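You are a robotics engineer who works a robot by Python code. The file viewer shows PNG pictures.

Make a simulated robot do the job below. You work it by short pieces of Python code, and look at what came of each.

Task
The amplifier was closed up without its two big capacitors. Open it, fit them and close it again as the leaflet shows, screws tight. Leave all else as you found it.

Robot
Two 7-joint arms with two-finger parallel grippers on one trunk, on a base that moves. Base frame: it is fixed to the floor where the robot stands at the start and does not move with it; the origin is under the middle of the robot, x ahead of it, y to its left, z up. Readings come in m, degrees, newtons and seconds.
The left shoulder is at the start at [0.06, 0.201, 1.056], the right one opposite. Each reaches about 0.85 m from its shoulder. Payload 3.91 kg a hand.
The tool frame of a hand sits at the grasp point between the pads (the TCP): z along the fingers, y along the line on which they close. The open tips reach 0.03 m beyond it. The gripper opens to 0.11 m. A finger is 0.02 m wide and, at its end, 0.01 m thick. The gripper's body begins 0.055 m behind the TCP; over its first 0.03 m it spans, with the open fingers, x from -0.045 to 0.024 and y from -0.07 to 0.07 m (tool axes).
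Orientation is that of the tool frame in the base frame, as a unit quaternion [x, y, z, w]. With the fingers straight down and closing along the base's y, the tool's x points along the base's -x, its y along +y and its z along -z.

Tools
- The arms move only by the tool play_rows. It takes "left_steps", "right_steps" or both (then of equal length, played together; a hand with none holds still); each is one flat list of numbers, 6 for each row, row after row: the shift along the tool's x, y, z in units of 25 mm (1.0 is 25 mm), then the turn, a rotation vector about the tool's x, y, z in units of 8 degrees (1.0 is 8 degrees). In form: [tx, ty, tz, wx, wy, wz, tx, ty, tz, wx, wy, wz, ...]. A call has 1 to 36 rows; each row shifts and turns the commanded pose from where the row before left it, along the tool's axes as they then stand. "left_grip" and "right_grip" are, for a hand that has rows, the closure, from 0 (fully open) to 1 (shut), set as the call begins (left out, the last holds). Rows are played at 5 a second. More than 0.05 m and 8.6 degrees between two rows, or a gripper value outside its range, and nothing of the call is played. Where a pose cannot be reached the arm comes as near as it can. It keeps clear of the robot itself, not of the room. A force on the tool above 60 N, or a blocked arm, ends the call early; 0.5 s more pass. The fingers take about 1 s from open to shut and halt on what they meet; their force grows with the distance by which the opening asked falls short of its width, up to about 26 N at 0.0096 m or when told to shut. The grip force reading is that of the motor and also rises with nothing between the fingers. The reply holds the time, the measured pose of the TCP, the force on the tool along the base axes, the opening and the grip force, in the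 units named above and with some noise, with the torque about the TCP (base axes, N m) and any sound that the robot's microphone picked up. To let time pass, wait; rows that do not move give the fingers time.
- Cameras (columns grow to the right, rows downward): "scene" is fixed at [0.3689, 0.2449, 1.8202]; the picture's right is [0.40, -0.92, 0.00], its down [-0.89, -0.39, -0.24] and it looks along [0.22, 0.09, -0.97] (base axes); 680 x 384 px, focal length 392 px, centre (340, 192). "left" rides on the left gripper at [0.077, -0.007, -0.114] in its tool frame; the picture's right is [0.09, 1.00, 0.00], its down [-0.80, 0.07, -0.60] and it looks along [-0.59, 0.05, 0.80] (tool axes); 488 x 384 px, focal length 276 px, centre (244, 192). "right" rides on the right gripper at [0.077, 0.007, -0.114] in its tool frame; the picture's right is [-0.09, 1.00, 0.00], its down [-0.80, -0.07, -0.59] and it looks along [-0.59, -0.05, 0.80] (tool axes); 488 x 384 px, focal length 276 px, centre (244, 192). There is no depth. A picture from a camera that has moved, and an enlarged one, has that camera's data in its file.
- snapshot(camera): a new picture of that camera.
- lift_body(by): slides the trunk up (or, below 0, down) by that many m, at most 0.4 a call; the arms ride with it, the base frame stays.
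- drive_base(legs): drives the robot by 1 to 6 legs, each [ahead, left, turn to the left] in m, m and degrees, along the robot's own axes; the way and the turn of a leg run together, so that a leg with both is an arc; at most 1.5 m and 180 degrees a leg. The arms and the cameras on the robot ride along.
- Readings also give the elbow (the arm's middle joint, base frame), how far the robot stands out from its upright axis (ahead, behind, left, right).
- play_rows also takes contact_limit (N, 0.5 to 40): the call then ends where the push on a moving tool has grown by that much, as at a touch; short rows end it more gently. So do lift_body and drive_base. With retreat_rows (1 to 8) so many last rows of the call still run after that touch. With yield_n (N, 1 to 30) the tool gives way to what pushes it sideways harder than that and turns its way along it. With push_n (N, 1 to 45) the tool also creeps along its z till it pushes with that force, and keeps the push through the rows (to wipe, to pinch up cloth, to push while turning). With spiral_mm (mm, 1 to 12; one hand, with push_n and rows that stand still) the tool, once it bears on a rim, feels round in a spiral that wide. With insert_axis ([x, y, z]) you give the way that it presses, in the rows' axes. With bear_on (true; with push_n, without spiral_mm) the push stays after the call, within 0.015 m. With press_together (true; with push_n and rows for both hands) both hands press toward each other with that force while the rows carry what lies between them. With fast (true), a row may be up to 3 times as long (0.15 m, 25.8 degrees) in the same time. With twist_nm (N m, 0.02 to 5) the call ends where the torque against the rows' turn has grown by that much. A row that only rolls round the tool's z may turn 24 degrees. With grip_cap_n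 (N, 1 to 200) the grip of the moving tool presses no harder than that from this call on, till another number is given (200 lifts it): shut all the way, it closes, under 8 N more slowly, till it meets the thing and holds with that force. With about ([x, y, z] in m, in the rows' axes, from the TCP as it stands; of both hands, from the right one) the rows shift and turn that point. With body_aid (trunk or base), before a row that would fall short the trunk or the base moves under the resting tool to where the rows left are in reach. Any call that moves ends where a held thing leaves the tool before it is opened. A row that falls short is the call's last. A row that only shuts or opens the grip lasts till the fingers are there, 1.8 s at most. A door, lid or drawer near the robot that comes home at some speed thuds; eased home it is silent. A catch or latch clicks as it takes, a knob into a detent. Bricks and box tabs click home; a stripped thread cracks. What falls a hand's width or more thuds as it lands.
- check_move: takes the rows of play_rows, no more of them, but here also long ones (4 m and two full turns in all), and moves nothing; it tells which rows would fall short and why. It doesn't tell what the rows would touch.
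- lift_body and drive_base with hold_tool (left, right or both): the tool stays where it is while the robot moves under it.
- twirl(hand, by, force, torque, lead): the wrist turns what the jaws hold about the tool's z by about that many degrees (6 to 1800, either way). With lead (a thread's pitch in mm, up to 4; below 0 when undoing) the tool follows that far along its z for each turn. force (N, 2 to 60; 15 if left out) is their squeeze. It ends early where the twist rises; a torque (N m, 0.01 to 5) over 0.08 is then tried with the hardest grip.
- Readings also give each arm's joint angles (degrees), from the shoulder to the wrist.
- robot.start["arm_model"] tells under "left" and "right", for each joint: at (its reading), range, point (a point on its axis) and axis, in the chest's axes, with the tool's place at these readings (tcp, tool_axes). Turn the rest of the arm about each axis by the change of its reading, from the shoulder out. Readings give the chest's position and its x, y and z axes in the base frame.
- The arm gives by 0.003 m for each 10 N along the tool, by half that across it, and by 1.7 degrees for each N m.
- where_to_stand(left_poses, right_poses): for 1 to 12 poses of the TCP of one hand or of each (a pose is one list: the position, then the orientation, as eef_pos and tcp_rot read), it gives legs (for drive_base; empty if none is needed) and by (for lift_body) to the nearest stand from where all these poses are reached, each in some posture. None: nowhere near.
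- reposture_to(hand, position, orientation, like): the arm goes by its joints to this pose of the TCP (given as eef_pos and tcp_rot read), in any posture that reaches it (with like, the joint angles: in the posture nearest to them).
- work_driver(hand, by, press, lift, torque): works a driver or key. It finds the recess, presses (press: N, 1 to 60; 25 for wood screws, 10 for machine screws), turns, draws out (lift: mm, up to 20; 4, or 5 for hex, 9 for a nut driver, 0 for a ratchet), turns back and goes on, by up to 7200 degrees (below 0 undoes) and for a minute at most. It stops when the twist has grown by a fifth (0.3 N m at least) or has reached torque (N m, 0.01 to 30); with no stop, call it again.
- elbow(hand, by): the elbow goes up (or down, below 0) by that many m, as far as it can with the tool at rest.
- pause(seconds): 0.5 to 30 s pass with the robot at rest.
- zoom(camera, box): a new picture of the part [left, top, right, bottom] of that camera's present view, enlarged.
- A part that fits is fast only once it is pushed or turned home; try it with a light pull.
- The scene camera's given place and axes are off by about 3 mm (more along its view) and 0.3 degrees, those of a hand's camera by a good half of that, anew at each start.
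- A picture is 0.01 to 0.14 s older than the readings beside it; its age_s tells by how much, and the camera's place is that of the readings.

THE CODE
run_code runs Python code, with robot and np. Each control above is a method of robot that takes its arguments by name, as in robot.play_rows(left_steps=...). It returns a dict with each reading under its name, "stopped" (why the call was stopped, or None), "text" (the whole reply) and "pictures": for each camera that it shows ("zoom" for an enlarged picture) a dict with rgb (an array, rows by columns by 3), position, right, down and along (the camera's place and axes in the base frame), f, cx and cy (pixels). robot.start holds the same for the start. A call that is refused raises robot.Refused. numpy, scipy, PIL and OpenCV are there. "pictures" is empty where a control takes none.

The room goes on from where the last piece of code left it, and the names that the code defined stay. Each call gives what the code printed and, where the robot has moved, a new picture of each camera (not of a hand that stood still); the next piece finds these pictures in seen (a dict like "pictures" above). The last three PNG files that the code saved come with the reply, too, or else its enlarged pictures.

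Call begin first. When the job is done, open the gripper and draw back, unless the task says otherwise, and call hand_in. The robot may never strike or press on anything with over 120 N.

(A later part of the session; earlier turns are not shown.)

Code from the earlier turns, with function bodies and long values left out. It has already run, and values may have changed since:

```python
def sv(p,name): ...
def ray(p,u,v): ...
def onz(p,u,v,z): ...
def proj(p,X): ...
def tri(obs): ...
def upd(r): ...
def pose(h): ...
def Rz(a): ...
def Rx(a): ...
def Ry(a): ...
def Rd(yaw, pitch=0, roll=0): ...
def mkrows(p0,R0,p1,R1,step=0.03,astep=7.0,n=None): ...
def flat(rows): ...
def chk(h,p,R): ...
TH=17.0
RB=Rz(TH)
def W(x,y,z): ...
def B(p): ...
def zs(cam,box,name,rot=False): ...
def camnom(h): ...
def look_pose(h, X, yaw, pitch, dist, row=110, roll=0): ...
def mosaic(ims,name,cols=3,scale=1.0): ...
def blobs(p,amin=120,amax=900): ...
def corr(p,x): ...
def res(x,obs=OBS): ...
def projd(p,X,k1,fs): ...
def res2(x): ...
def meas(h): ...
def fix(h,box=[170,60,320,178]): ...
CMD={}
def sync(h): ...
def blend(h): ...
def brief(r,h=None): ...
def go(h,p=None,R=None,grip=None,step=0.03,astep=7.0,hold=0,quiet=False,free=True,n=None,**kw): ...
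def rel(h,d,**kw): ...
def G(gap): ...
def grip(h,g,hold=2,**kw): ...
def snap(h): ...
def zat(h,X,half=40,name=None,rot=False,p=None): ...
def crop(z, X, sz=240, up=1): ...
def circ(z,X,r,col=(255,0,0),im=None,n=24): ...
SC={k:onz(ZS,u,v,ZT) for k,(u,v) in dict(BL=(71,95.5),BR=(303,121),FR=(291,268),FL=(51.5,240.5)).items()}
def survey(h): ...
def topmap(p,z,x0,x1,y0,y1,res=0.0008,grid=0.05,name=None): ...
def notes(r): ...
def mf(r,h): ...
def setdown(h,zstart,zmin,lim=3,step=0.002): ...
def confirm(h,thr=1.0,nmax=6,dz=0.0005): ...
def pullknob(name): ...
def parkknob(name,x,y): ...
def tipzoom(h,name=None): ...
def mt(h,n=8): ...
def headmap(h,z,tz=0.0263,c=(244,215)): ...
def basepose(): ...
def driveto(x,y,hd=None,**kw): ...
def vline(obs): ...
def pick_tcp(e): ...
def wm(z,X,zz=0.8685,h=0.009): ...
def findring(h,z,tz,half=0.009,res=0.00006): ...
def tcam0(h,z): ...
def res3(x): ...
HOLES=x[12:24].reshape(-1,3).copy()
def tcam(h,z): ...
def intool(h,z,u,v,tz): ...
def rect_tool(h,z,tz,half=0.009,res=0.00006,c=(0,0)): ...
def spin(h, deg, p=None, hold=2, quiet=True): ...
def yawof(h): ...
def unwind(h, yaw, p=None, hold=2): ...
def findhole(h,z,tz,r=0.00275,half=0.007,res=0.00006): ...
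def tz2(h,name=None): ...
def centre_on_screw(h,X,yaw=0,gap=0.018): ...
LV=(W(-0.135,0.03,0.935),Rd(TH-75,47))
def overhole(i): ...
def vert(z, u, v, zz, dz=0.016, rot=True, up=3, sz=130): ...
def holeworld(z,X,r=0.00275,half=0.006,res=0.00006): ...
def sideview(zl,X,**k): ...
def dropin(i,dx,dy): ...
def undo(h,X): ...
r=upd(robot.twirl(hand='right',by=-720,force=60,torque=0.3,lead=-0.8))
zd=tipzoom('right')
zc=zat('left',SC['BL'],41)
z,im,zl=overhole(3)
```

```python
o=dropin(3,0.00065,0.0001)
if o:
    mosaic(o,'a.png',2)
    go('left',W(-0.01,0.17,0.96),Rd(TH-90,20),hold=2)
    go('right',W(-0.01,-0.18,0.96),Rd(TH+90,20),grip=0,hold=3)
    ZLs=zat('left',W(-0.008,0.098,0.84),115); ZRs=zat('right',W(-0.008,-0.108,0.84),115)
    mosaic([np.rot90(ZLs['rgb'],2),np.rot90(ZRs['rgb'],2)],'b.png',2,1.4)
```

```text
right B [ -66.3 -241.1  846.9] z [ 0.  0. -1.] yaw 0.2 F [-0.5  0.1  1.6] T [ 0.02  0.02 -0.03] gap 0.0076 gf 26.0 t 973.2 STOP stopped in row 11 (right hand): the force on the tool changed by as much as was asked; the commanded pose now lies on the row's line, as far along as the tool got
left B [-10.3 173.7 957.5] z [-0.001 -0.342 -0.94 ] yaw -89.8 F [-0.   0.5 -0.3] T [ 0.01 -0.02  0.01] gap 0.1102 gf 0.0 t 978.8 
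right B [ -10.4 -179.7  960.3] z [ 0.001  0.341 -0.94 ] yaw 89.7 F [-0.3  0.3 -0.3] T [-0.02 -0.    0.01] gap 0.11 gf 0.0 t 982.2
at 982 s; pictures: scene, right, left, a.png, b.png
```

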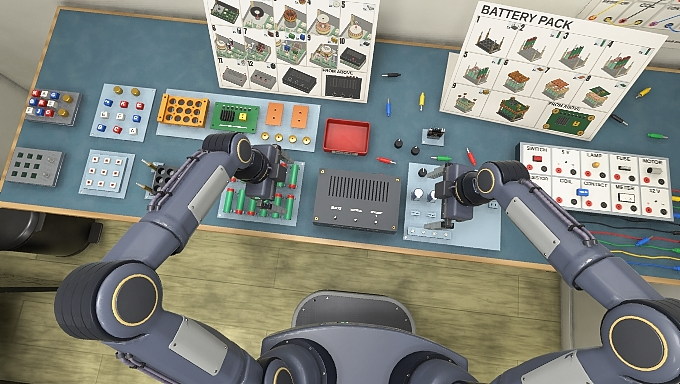

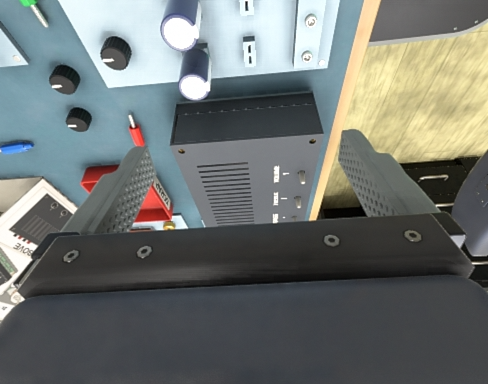

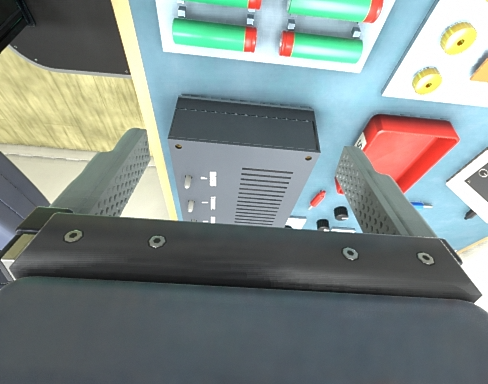

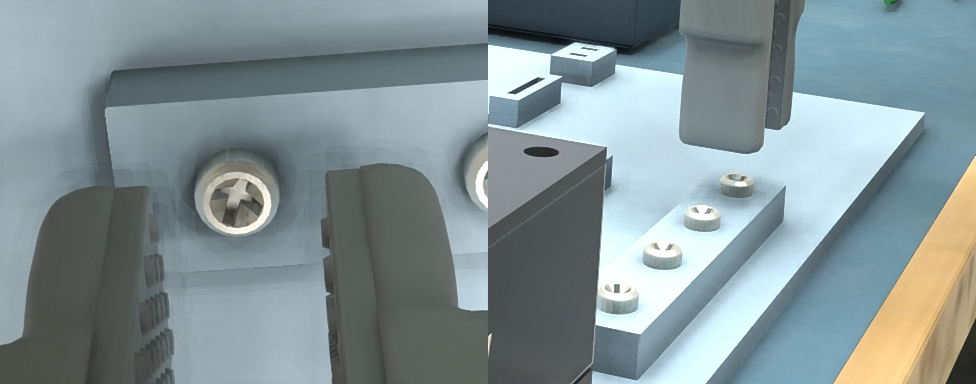

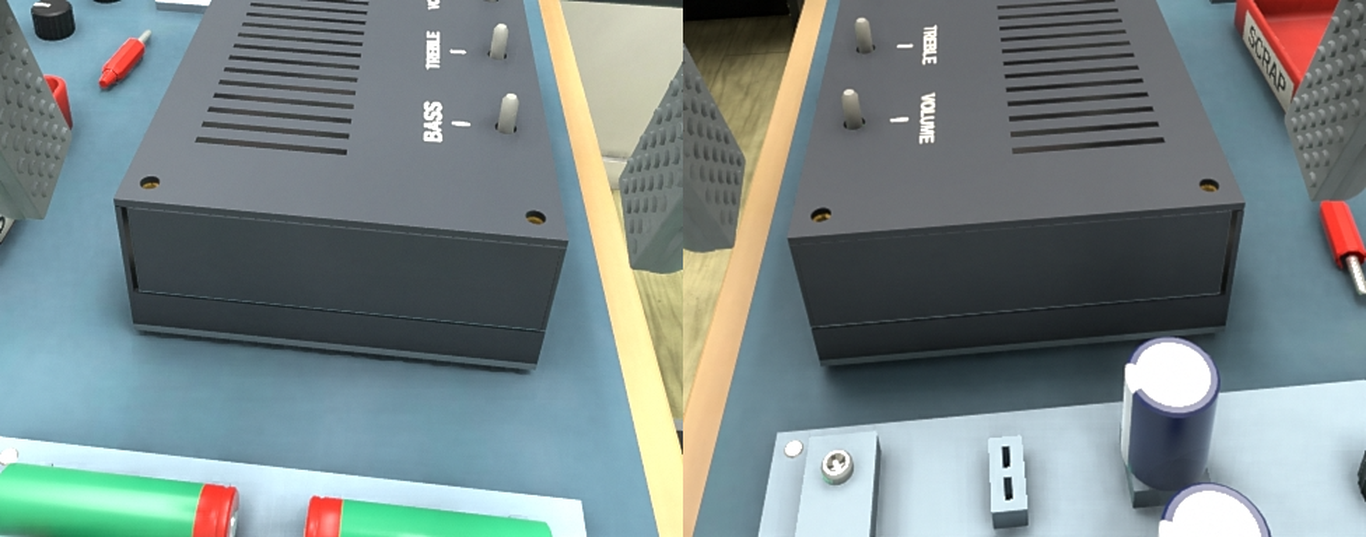

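```python
def uv(x,y): return 488-x/1.4,384-y/1.4
for nm,z,p in [('BL',ZLs,(115,200)),('FL',ZLs,(568,241)),('FR',ZRs,(105,239)),('BR',ZRs,(560,203)),('hBL',ZLs,(150,183)),('hFL',ZLs,(536,217)),('hFR',ZRs,(138,215)),('hBR',ZRs,(526,185))]:
    print(nm,B(onz(z,*uv(*p),0.8645))*1000)
def ony(z,u,v,y):
    o,d=ray(z,u,v); ob=B(o); db=RB.T@d; return ob+db*(y-ob[1])/db[1]
print(ony(ZLs,*uv(545,331),0.098),ony(ZLs,*uv(537,365),0.098),ony(ZRs,*uv(129,328),-0.109))
print({k:B(v)*1000 for k,v in SC.items()})
```

```text
BL [ 62.808  101.6012 864.5   ]
FL [-75.1411 102.5485 864.5   ]
FR [ -78.5482 -110.9377  864.5   ]
BR [  59.5705 -112.3394  864.5   ]
hBL [ 54.4412  92.5068 864.5   ]
hFL [-66.7037  93.1747 864.5   ]
hFR [ -69.8577 -101.7678  864.5   ]
hBR [  51.5508 -103.1009  864.5   ]
[-0.0767  0.098   0.8188] [-0.0769  0.098   0.8011] [-0.0791 -0.109   0.8216]
{'BL': array([ 54.245 ,  89.2933, 869.    ]), 'BR': array([  51.6258, -101.4816,  869.    ]), 'FR': array([ -70.1549, -100.6414,  869.    ]), 'FL': array([-68.2917,  91.2116, 869.    ])}
at 982 s; pictures: none, as the robot has not moved
```

```python
AY=-0.65; AO=np.array([-0.0081,-0.0054])
def A(x,y,z):
    v=Rz(AY)[:2,:2]@np.array([x,y])+AO; return W(v[0],v[1],z)
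def go2(pl,pr,Rl=None,Rr=None,step=0.01,astep=3,hold=0,quiet=False,free=True,gl=None,gr=None,**kw):
    T={'left':(pl,Rl),'right':(pr,Rr)}; n=1; tg={}
    for h,(p,R) in T.items():
        p=CMD[h][0] if p is None else np.array(p,float); R=CMD[h][1] if R is None else R; tg[h]=(p,R)
        n=max(n,len(mkrows(CMD[h][0],CMD[h][1],p,R,step,astep)))
    rows={h:mkrows(CMD[h][0],CMD[h][1],*tg[h],n=n)+[[0]*6]*hold for h in T}
    for i in range(0,n+hold,36):
        a={h+'_steps':flat(rows[h][i:i+36]) for h in T}
        if gl is not None: a['left_grip']=gl
        if gr is not None: a['right_grip']=gr
        r=upd(robot.play_rows(**a,**kw))
        if r['stopped']: break
    for h in T:
        if r['stopped'] or 'push_n' in kw: sync(h)
        else:
            CMD[h][0]=tg[h][0].copy(); CMD[h][1]=tg[h][1].copy()
            if free: blend(h)
    if not quiet or r['stopped']: brief(r)
    notes(r); return r
RL=Rd(TH+AY-90); RR=Rd(TH+AY+90)
go2(A(-0.006,0.1195,0.93),A(-0.006,-0.1195,0.93),RL,RR,step=0.02,astep=6,gl=G(0.07),gr=G(0.07),hold=3)
for i in range(4):
    d=RB@np.array([0.004*(-1)**i,0,0])
    go2(A(-0.006,0.1195,0.92-0.004*i)+d,A(-0.006,-0.1195,0.92-0.004*i)+d,RL,RR,hold=2,quiet=True)
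go2(A(-0.006,0.1195,0.905),A(-0.006,-0.1195,0.905),RL,RR,hold=2)
r=go2(A(-0.006,0.1195,0.868),A(-0.006,-0.1195,0.868),RL,RR,step=0.004,hold=2,contact_limit=5)
print(r['left_joint angles'],r['right_joint angles'],r['trunk travel left (down, up)'])
```

```text
left B [-13.3 117.4 928.4] z [-0.001  0.002 -1.   ] yaw -90.7 F [-0.2 -0.   0.4] T [0.02 0.   0.02] gap 0.0699 gf 0.1 t 983.7 
right B [ -14.8 -122.9  930.2] z [ 0.001 -0.002 -1.   ] yaw 89.3 F [0.3 0.2 0.1] T [ 0.    0.04 -0.02] gap 0.0698 gf 0.1 t 983.7 
left B [-14.2 113.5 904.3] z [ 0.001 -0.002 -1.   ] yaw -90.7 F [1.4 0.2 0. ] T [ 0.04 -0.   -0.01] gap 0.0699 gf 0.0 t 987.6 
right B [ -15.  -123.8  905.7] z [ 0.  0. -1.] yaw 89.3 F [-0.3 -0.   0.1] T [0.   0.   0.02] gap 0.0698 gf 0.0 t 987.6 
left B [-13.8 113.8 867.6] z [-0.002 -0.001 -1.   ] yaw -90.7 F [ 0.6 -0.1  0.7] T [0.02 0.02 0.  ] gap 0.0699 gf 0.1 t 990.2 
right B [ -15.8 -124.4  868.2] z [ 0.  0. -1.] yaw 89.3 F [0.8 0.1 0.2] T [ 0.01  0.02 -0.01] gap 0.0698 gf 0.0 t 990.2 
[-4.4, 41.7, 1.5, 101.8, -31.6, 43.0, -61.3] [-16.9, 47.3, 0.5, 98.7, -29.1, 43.7, -48.5] [-0.502, 0.088]
at 990 s; pictures: scene, right, left
```

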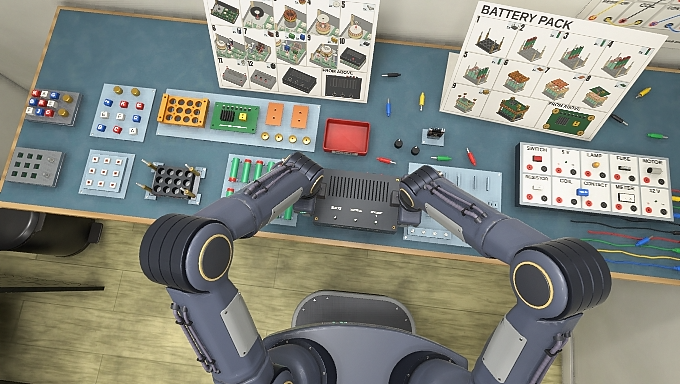

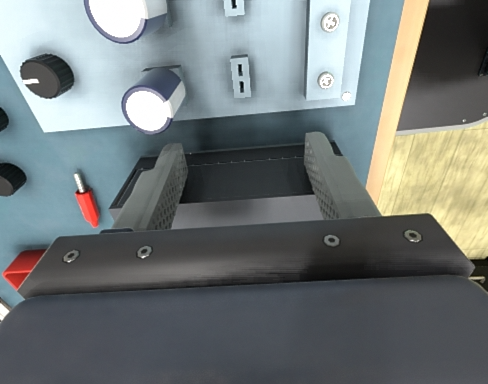

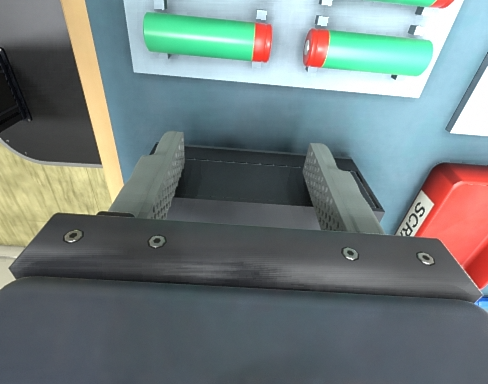

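```python
YA=RB@Rz(AY)@np.array([0,1.,0])
def rel2(dl,dr,**kw): return go2(CMD['left'][0]+RB@np.array(dl,float),CMD['right'][0]+RB@np.array(dr,float),**kw)
def squeeze(target,nmax=20,tol=1.2):
    r=go2(None,None,hold=4,free=False,quiet=True)
    for i in range(nmax):
        fl,fr=mf(r,'left'),mf(r,'right'); a,b=fl[1],-fr[1]
        print(i,np.round(B(CMD['left'][0])*1000,1),np.round(B(CMD['right'][0])*1000,1),np.round(fl,1),np.round(fr,1))
        if abs(a-target)<tol and abs(b-target)<tol: break
        lim=min(target,max(2.5,min(a,b)+3))
        dl=0.001 if a<0.8 else np.clip((lim-a)*0.00013,-0.0006,0.0006)
        dr=0.001 if b<0.8 else np.clip((lim-b)*0.00013,-0.0006,0.0006)
        r=go2(CMD['left'][0]-YA*dl,CMD['right'][0]+YA*dr,hold=4,free=False,quiet=True)
    return r
r=squeeze(12); brief(r)
```

```text
0 [-12.9 114.1 867.9] [ -15.5 -124.8  868. ] [-0.1 -0.1 -0. ] [ 0.3  0.2 -0.1]
1 [-12.9 113.1 867.9] [ -15.5 -123.8  868. ] [-0.   0.  -0.1] [ 0.1 -0.2 -0.3]
2 [-12.9 112.1 867.9] [ -15.5 -122.8  868. ] [-0.3 -0.1  0.3] [ 0.3 -0.3 -0.1]
3 [-12.9 111.1 867.9] [ -15.5 -121.8  868. ] [ 0.1 -0.1  0. ] [-0.1 -0.1  0.2]
4 [-13.  110.1 867.9] [ -15.5 -120.8  868. ] [ 0.  0. -0.] [ 0.  -0.6  0. ]
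5 [-13.  109.1 867.9] [ -15.4 -119.8  868. ] [-0.2  1.5  0.2] [-0.1 -2.4  1. ]
6 [-13.  108.7 867.9] [ -15.4 -119.5  868. ] [-0.1  2.5 -0.2] [ 0.1 -2.6  1.1]
7 [-13.  108.3 867.9] [ -15.4 -119.1  868. ] [-0.2  5.1 -0.1] [ 0.1 -4.7  1.4]
8 [-13.  108.  867.9] [ -15.4 -118.7  868. ] [-0.2  6.1 -0.1] [ 0.9 -6.  -0.4]
9 [-13.  107.6 867.9] [ -15.4 -118.3  868. ] [-0.2  5.6  0.1] [ 0.9 -5.7 -0.1]
10 [-13.  107.2 867.9] [ -15.4 -118.   868. ] [-0.9  7.7  2.5] [ 0.1 -6.2  0. ]
11 [-13.  107.  867.9] [ -15.4 -117.6  868. ] [-1.   7.5  2.4] [-0.2 -6.2  0.2]
12 [-13.  106.8 867.9] [ -15.4 -117.2  868. ] [-0.7  8.4  2.4] [-0.9 -8.1  0.9]
13 [-13.  106.5 867.9] [ -15.4 -116.8  868. ] [-0.5  8.6  2.3] [  0.4 -10.1   0.7]
14 [-13.  106.1 867.9] [ -15.4 -116.6  868. ] [ 0.8 10.7 -0.2] [  0.4 -10.7   0.9]
15 [-13.  105.9 867.9] [ -15.4 -116.4  868. ] [-0.3 11.9  0.1] [  0.3 -11.1   0.8]
left B [-14.7 110.  867.1] z [-0.002  0.003 -1.   ] yaw -90.8 F [ 0.2 11.6 -1. ] T [ 0.04 -0.   -0.11] gap 0.0699 gf 0.2 t 1007.8 
right B [ -15.9 -119.4  867.4] z [-0.002 -0.004 -1.   ] yaw 89.3 F [ -0.2 -11.5   0.3] T [-0.07 -0.03  0.12] gap 0.0698 gf 0.3 t 1007.8
at 1008 s; pictures: scene, right, left
```

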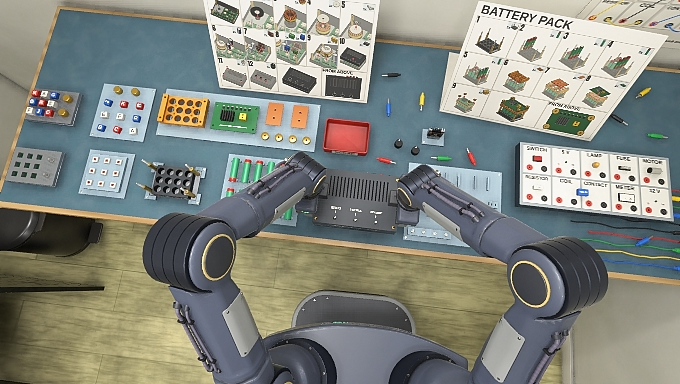

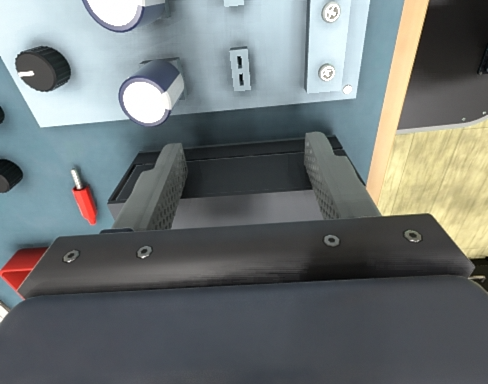

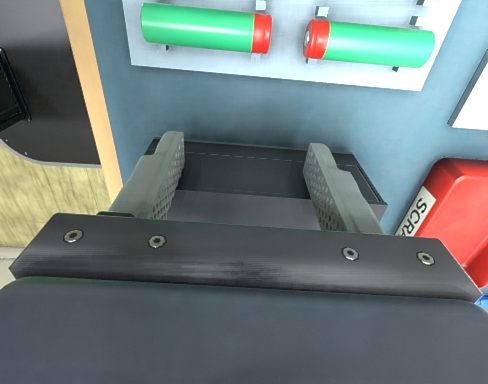

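```python
r=go2(CMD['left'][0]-YA*0.001,CMD['right'][0]+YA*0.001,hold=4,free=False,quiet=True); print(mf(r,'left'),mf(r,'right'))
HOME={h:(CMD[h][0].copy(),CMD[h][1].copy(),pose(h)[0]) for h in CMD}
def refs(): return {h:robot.zoom(camera=h,box=[110,20,380,232])['pictures']['zoom'] for h in ('left','right')}
REF={0:refs()}
for i in range(3):
    r=rel2((0,0,0.002),(0,0,0.002),step=0.001,hold=4,free=False,quiet=True); print(mf(r,'left'),mf(r,'right'),B(pose('left')[0]),B(pose('right')[0]))
REF[6]=refs()
mosaic([REF[0]['left'],REF[0]['right'],REF[6]['left'],REF[6]['right']],'a.png',2)
```

```text
[ 1.1221 13.0418  2.45  ] [ -1.3423 -12.8385   1.16  ]
[-0.5608 13.0439 -1.53  ] [  0.2872 -12.9812  -1.57  ] [-0.013   0.1096  0.8674] [-0.0159 -0.1194  0.8675]
[-0.3106 12.9047 -1.65  ] [  0.2981 -12.9113  -1.49  ] [-0.0145  0.1107  0.8703] [-0.0168 -0.1188  0.8703]
[ 0.0934 12.3106 -1.83  ] [ -0.1577 -12.521   -1.76  ] [-0.0143  0.1107  0.872 ] [-0.0158 -0.1193  0.8722]
at 1013 s; pictures: scene, right, left, a.png
```

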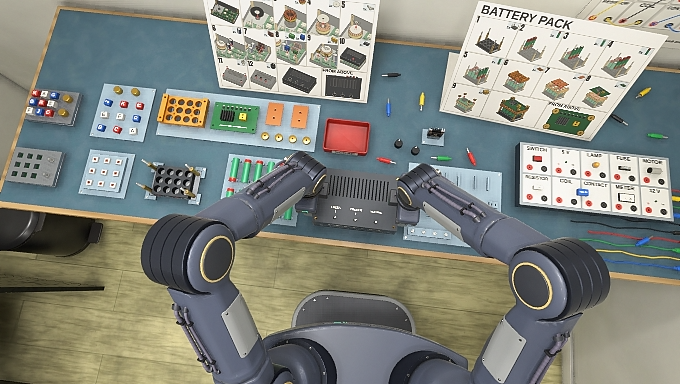

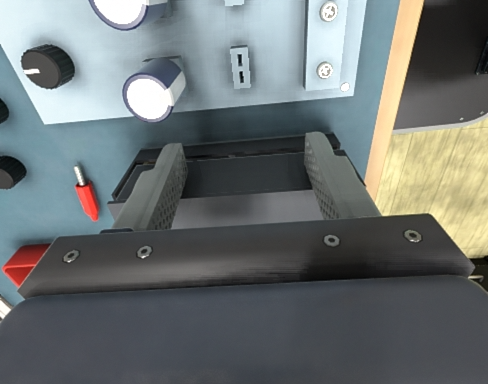

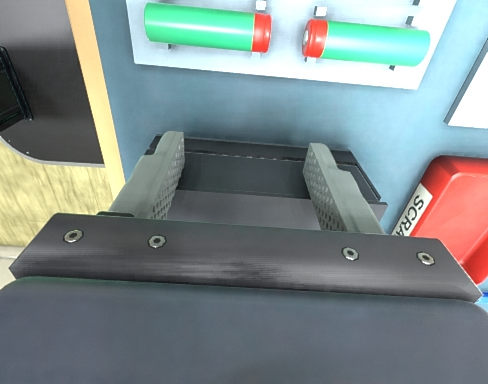

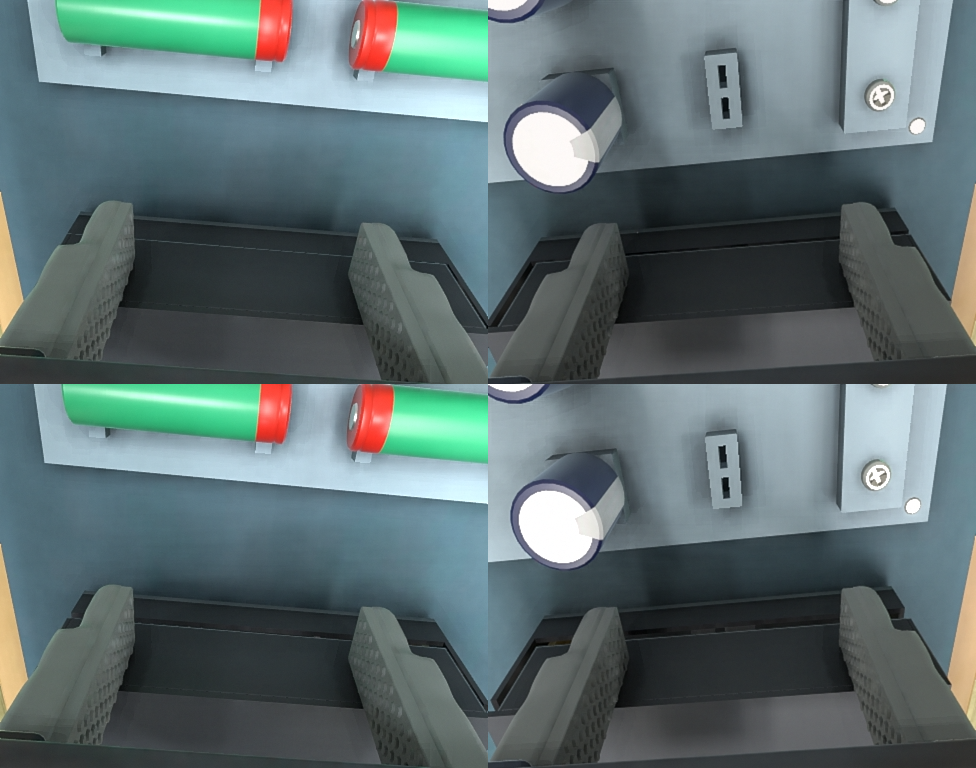

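```python
for dz,tot in [(0.012,18),(0.022,40),(0.02,60),(0.02,80)]:
    r=rel2((0,0,dz),(0,0,dz),step=0.003,hold=3,free=False,quiet=True); print(tot,mf(r,'left'),mf(r,'right'),B(pose('left')[0]),B(pose('right')[0]))
    REF[tot]=refs()
    if r['stopped']: break
mosaic([REF[k][h] for k in (18,40,80) for h in ('left','right')],'a.png',2)
```

```text
18 [-0.5353 13.1616 -1.39  ] [  0.0385 -13.2816  -1.46  ] [-0.0139  0.1106  0.8843] [-0.0166 -0.1195  0.8835]
40 [ 0.4369 12.6134 -1.24  ] [ -0.3827 -12.8809  -1.46  ] [-0.0143  0.1098  0.9069] [-0.0155 -0.1205  0.9067]
60 [ 0.6755 12.8123 -1.24  ] [ -0.432  -13.3155  -1.78  ] [-0.013   0.1096  0.9273] [-0.0156 -0.1204  0.9266]
80 [-0.4995 12.8683 -1.41  ] [  0.4559 -12.7714  -1.75  ] [-0.0142  0.1111  0.9467] [-0.0153 -0.1203  0.9465]
at 1021 s; pictures: scene, right, left, a.png
```

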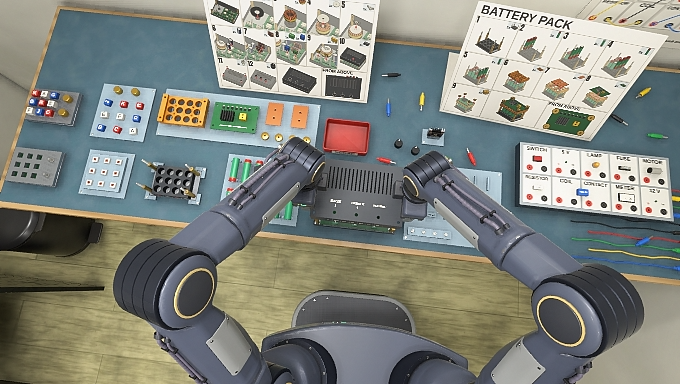

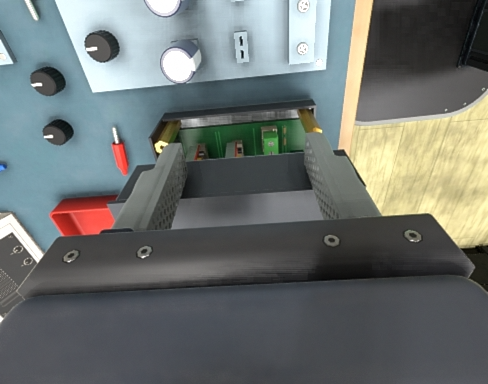

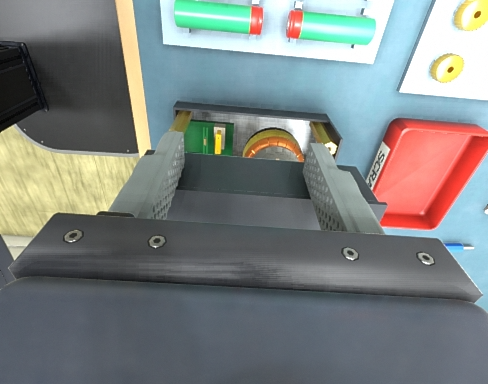

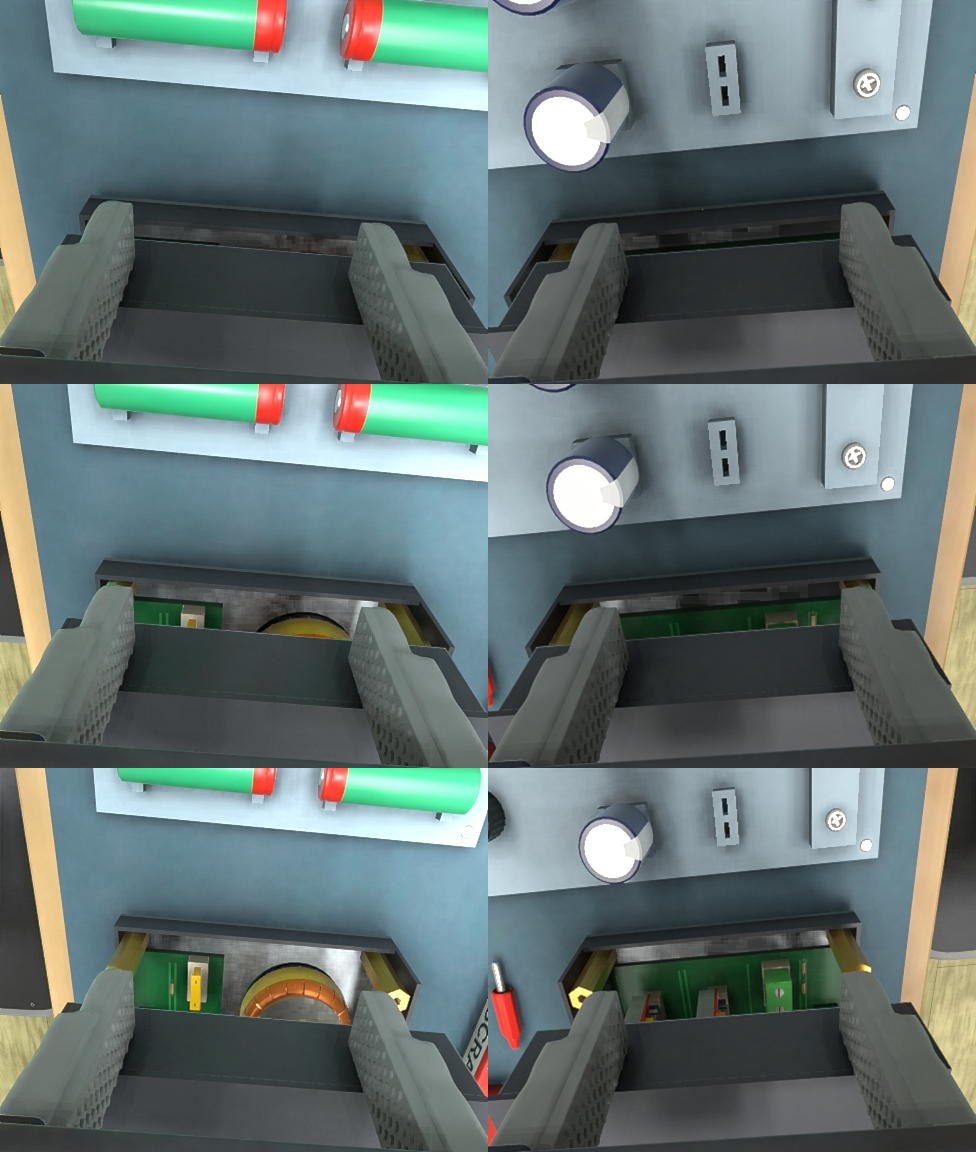

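```python
UP={h:(CMD[h][0].copy(),CMD[h][1].copy()) for h in CMD}
PATH=[(-0.012,-0.04,0),(-0.02,-0.11,0),(-0.016,-0.13,0),(0,-0.135,0)]
for d in PATH:
    r=rel2(d,d,step=0.007,hold=3,free=False,quiet=True); fl,fr=mf(r,'left'),mf(r,'right'); print(fl,fr,B(pose('left')[0]),B(pose('right')[0]))
    if r['stopped'] or fl[1]<8: break
print(r['left_joint angles'],r['right_joint angles'],r['chest position'])
```

```text
[ 0.3969 13.5772 -1.38  ] [ -0.1499 -13.59    -1.89  ] [-0.0253  0.0695  0.9456] [-0.0265 -0.1597  0.9455]
[ 0.0162 13.1185 -0.55  ] [ -0.0417 -13.2362  -2.1   ] [-0.0464 -0.0409  0.9457] [-0.0485 -0.2714  0.9477]
[-1.0537 11.1241 -0.86  ] [  1.0202 -10.9257  -2.06  ] [-0.0624 -0.1724  0.9459] [-0.0655 -0.4011  0.9473]
[-1.2    13.1766 -1.44  ] [  1.2794 -13.1904  -1.49  ] [-0.0601 -0.3064  0.9467] [-0.0646 -0.5365  0.9474]
[-47.7, 72.9, 10.8, 50.5, -23.4, 75.3, -29.6] [30.0, 23.2, -4.4, 90.2, -18.2, 56.0, -113.4] [0.1396, 0.0917, 1.0579]
at 1036 s; pictures: scene, right, left
```

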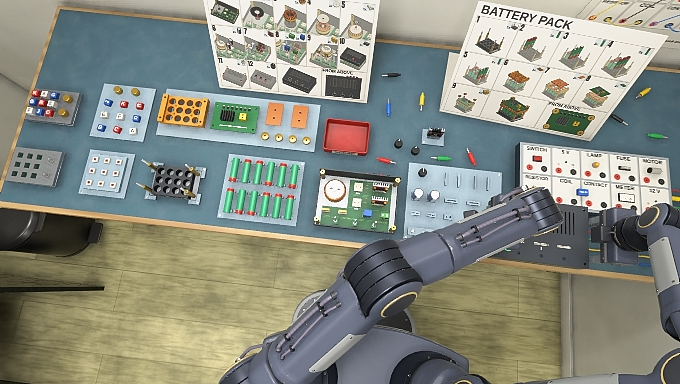

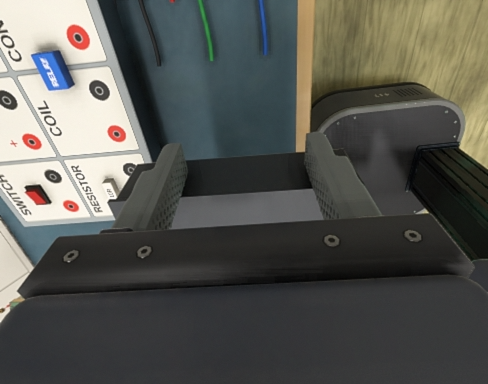

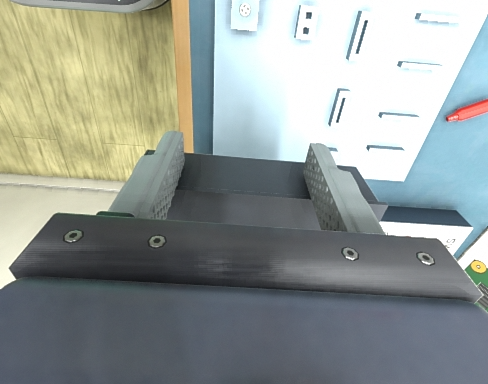

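```python
pl=snap('left'); pr=snap('right')
print('edge',B(onz(pl,178,130,0.80)),B(onz(pr,310,100,0.80)),'card holder',B(onz(pl,336,92,0.816)),B(onz(pl,328,126,0.808)),'term',B(onz(pl,326,149,0.816)),'board',B(onz(pr,166,140,0.80)),'lead',B(onz(pr,160,65,0.80)),'matfront',B(onz(pl,213,140,0.808)))
r=rel2((0,0,-0.076),(0,0,-0.084),step=0.005,hold=3,free=False); print(mf(r,'left'),mf(r,'right'))
```

```text
edge [-0.1264 -0.3453  0.8   ] [-0.1259 -0.5242  0.8   ] card holder [ 0.0157 -0.2936  0.816 ] [ 0.0191 -0.3275  0.808 ] term [ 0.0202 -0.3478  0.816 ] board [ 0.0213 -0.498   0.8   ] lead [ 0.007  -0.5691  0.8   ] matfront [-0.0907 -0.3499  0.808 ]
left B [ -60.9 -304.8  868.3] z [-0.006  0.018 -1.   ] yaw -91.0 F [-0.6 13.1 -3. ] T [ 0.24 -0.01 -0.27] gap 0.0704 gf 1.4 t 1040.2 
right B [ -63.7 -535.6  866.3] z [-0.    -0.003 -1.   ] yaw 89.1 F [  0.5 -14.4  -0.9] T [-0.07  0.04 -0.09] gap 0.0699 gf 1.0 t 1040.2 
[-1.325  13.6226 -1.62  ] [  1.5931 -13.4641  -0.84  ]
at 1040 s; pictures: scene, right, left
```

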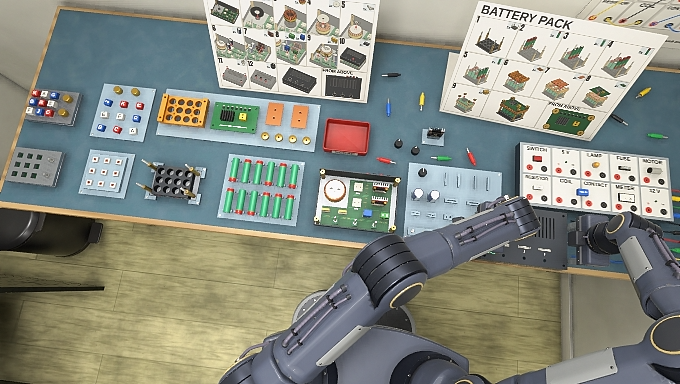

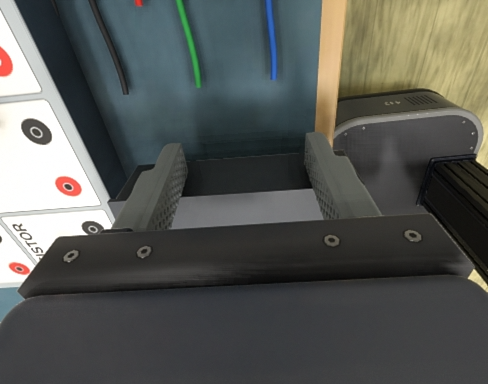

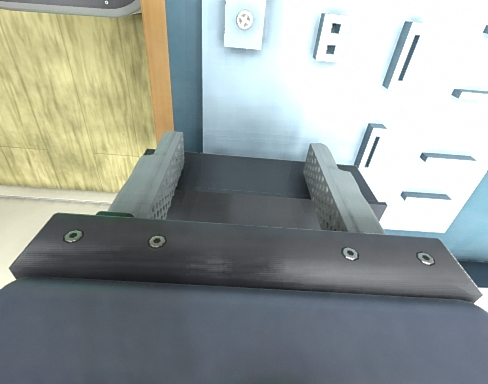

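```python
Rt=RB@Rx(2.0)@RB.T
r=go2(CMD['left'][0]+RB@np.array([-0.002,0,-0.008]),CMD['right'][0]+RB@np.array([-0.002,0,-0.008]),Rt@CMD['left'][1],Rt@CMD['right'][1],step=0.002,astep=0.5,hold=4,free=False); print(mf(r,'left'),mf(r,'right'))
for i in range(16):
    fl,fr=mf(r,'left'),mf(r,'right')
    if fl[2]>0.3 and fr[2]>0.3: break
    r=rel2((0,0,-0.001 if fl[2]<0.3 else 0),(0,0,-0.001 if fr[2]<0.3 else 0),hold=4,free=False,quiet=True)
    print(np.round(mf(r,'left'),1),np.round(mf(r,'right'),1),B(pose('left')[0]),B(pose('right')[0]))
PARK={h:(CMD[h][0].copy(),CMD[h][1].copy(),pose(h)[0]) for h in CMD}
REF['park']=refs(); mosaic([REF['park']['left'],REF['park']['right']],'a.png',2)
```

```text
left B [ -62.4 -307.1  860.9] z [-0.002  0.048 -0.999] yaw -91.1 F [-1.3 13.8 -1.2] T [ 0.07 -0.02 -0.31] gap 0.0702 gf 0.7 t 1042.1 
right B [ -67.  -536.6  856.6] z [ 0.002  0.028 -1.   ] yaw 88.9 F [  0.2 -13.2  -2.2] T [-0.23  0.05 -0.01] gap 0.0696 gf 0.1 t 1042.1 
[-0.8721 13.2228 -0.72  ] [  0.7834 -13.342   -2.31  ]
[-0.8 14.2 -1. ] [  0.7 -14.4  -2.4] [-0.0629 -0.3066  0.8601] [-0.0666 -0.537   0.8558]
[-0.7 12.6 -0.7] [  0.7 -12.7  -2.6] [-0.0633 -0.307   0.8579] [-0.0668 -0.5359  0.8545]
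[-0.1 13.9 -0.5] [  0.9 -13.8  -2.6] [-0.0641 -0.3059  0.8583] [-0.0667 -0.536   0.8541]
[-0.8 14.6 -0.6] [  0.7 -14.2  -2.3] [-0.063  -0.3063  0.8582] [-0.0665 -0.5352  0.8521]
[-0.7 13.8 -0.7] [  1.2 -14.1  -2. ] [-0.0642 -0.3067  0.8559] [-0.0683 -0.5357  0.8516]
[-1.  13.6 -0.8] [  0.9 -13.7  -2.2] [-0.0646 -0.3053  0.8545] [-0.0688 -0.5358  0.8502]
[-1.  13.4 -0.6] [  0.7 -13.7  -2.1] [-0.0618 -0.3058  0.8525] [-0.0677 -0.5356  0.8469]
[-1.  13.5 -0.6] [  1.  -13.2  -2.4] [-0.063  -0.306   0.8514] [-0.0679 -0.5357  0.8465]
[-0.9 13.4 -0.3] [  1.1 -13.6  -2.9] [-0.0638 -0.3056  0.8521] [-0.0669 -0.535   0.8462]
[-1.3 14.1  0.6] [  1.3 -14.1  -2.8] [-0.064  -0.3062  0.8502] [-0.0666 -0.5358  0.8469]
[-1.6 13.4  0.2] [  0.8 -13.8  -1.4] [-0.064  -0.3063  0.8501] [-0.0674 -0.5362  0.8455]
[-2.  14.1  0.6] [  0.6 -13.4   0.2] [-0.064  -0.3063  0.8498] [-0.0675 -0.5363  0.8454]
[-1.5 13.7 -0. ] [ -1.4 -13.8   2.3] [-0.064  -0.3059  0.8496] [-0.0679 -0.5364  0.8452]
[-1.5 13.7  0.4] [ -1.8 -13.4   2.2] [-0.064  -0.306   0.8496] [-0.0677 -0.5364  0.8452]
at 1058 s; pictures: scene, right, left, a.png
```

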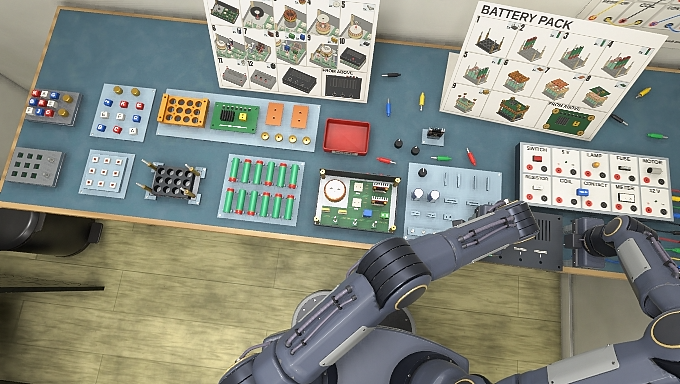

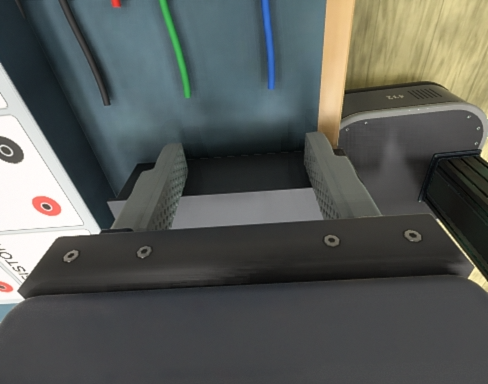

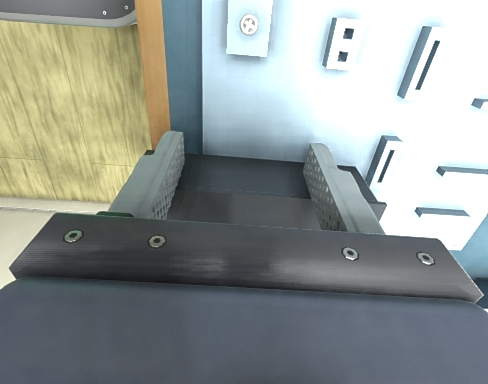

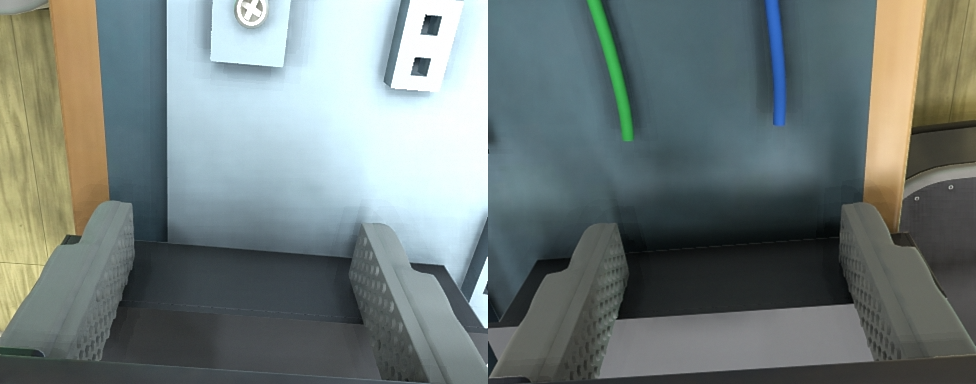

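```python
r=rel2((0,0.009,0.0005),(0,-0.009,0.0005),step=0.001,hold=3,free=False)
PARKOPEN={h:(CMD[h][0].copy(),CMD[h][1].copy()) for h in CMD}
REF['parkopen']=refs()
r=rel2((0,0,0.07),(0,0,0.07),step=0.01,hold=1)
go('left',W(-0.06,-0.1,1.0),Rd(TH-40),quiet=True)
go('left',W(-0.10,0.2,1.0),Rd(TH),quiet=True)
go('right',W(-0.10,-0.45,1.02),Rd(TH+40),quiet=True)
go('right',W(-0.10,-0.35,1.02),Rd(TH),quiet=True,hold=2)
ZO=zat('scene',A(0,0,0.82),57,'a.png')
zat('scene',W(-0.05,-0.42,0.82),80,'b.png');
```

```text
left B [ -62.8 -301.6  851.6] z [-0.002  0.036 -0.999] yaw -90.5 F [-0.1  0.  -0.5] T [-0.02  0.03  0.02] gap 0.0699 gf 0.2 t 1060.9 
right B [ -67.7 -537.1  843.8] z [-0.005  0.038 -0.999] yaw 89.1 F [ 0.2  0.1 -0.3] T [0.   0.01 0.02] gap 0.0697 gf 0.2 t 1060.9 
left B [ -64.2 -300.3  921.5] z [-0.002  0.036 -0.999] yaw -90.5 F [ 0.3 -0.3 -0.4] T [ 0.02 -0.01 -0.01] gap 0.0699 gf 0.0 t 1062.7 
right B [ -66.  -539.7  914.7] z [-0.005  0.038 -0.999] yaw 89.1 F [-1.1 -0.5  0.6] T [-0.03  0.03  0.  ] gap 0.0697 gf 0.1 t 1062.7
at 1072 s; pictures: scene, right, left, a.png, b.png
```

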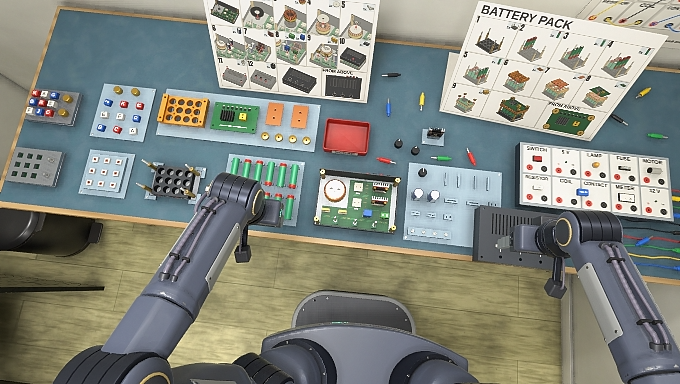

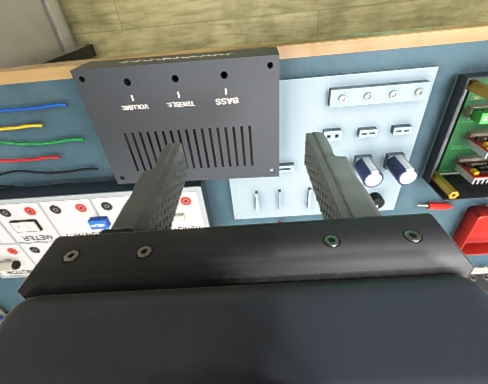

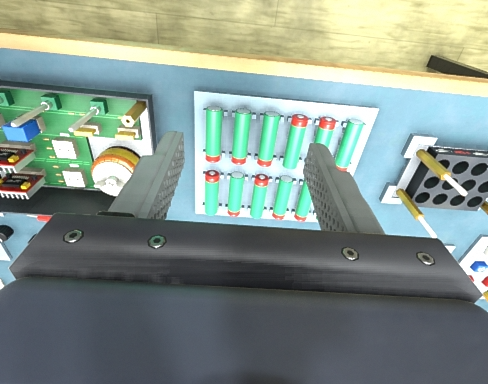

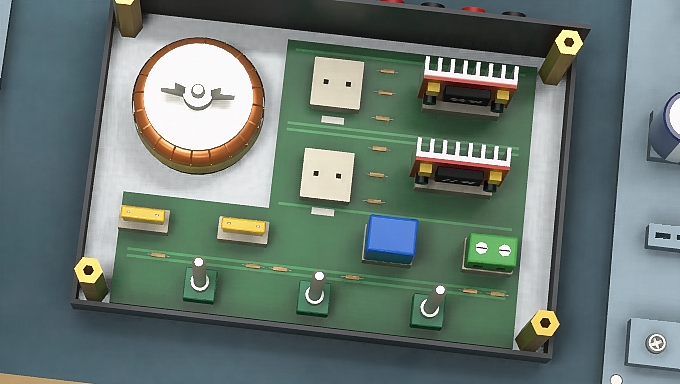

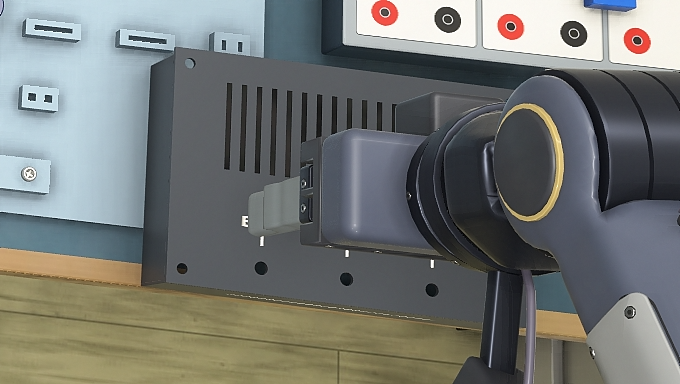

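```python
SK={'back':onz(ZO,337,82,0.82)+RB@np.array([-0.007,-0.004,0]),'front':onz(ZO,327,174,0.82)+RB@np.array([-0.007,-0.004,0])}
CP={1:W(0.030,-0.157,0.845),2:W(0.030,-0.201,0.845)}
print({k:B(v) for k,v in SK.items()})
V={k:[] for k in ['back','front',1,2]}
go('right',W(0.02,-0.18,0.96),Rd(TH),grip=0,hold=2,quiet=True)
for k in CP: V[k].append(zat('right',CP[k],41))
go('right',W(0.03,-0.16,0.96),Rd(TH+80),hold=2,quiet=True)
for k in CP: V[k].append(zat('right',CP[k],41))
go('right',W(0.015,-0.005,0.95),Rd(TH+80),hold=2,quiet=True)
for k in SK: V[k].append(zat('right',SK[k],41))
go('right',W(0.025,-0.005,0.95),Rd(TH),hold=2,quiet=True)
for k in SK: V[k].append(zat('right',SK[k],41))
mosaic(V[1]+V[2],'a.png',2); mosaic(V['back']+V['front'],'b.png',2)
```

```text
{'back': array([ 0.0344, -0.0034,  0.82  ]), 'front': array([-0.0078, -0.0032,  0.82  ])}
at 1082 s; pictures: scene, right, a.png, b.png
```

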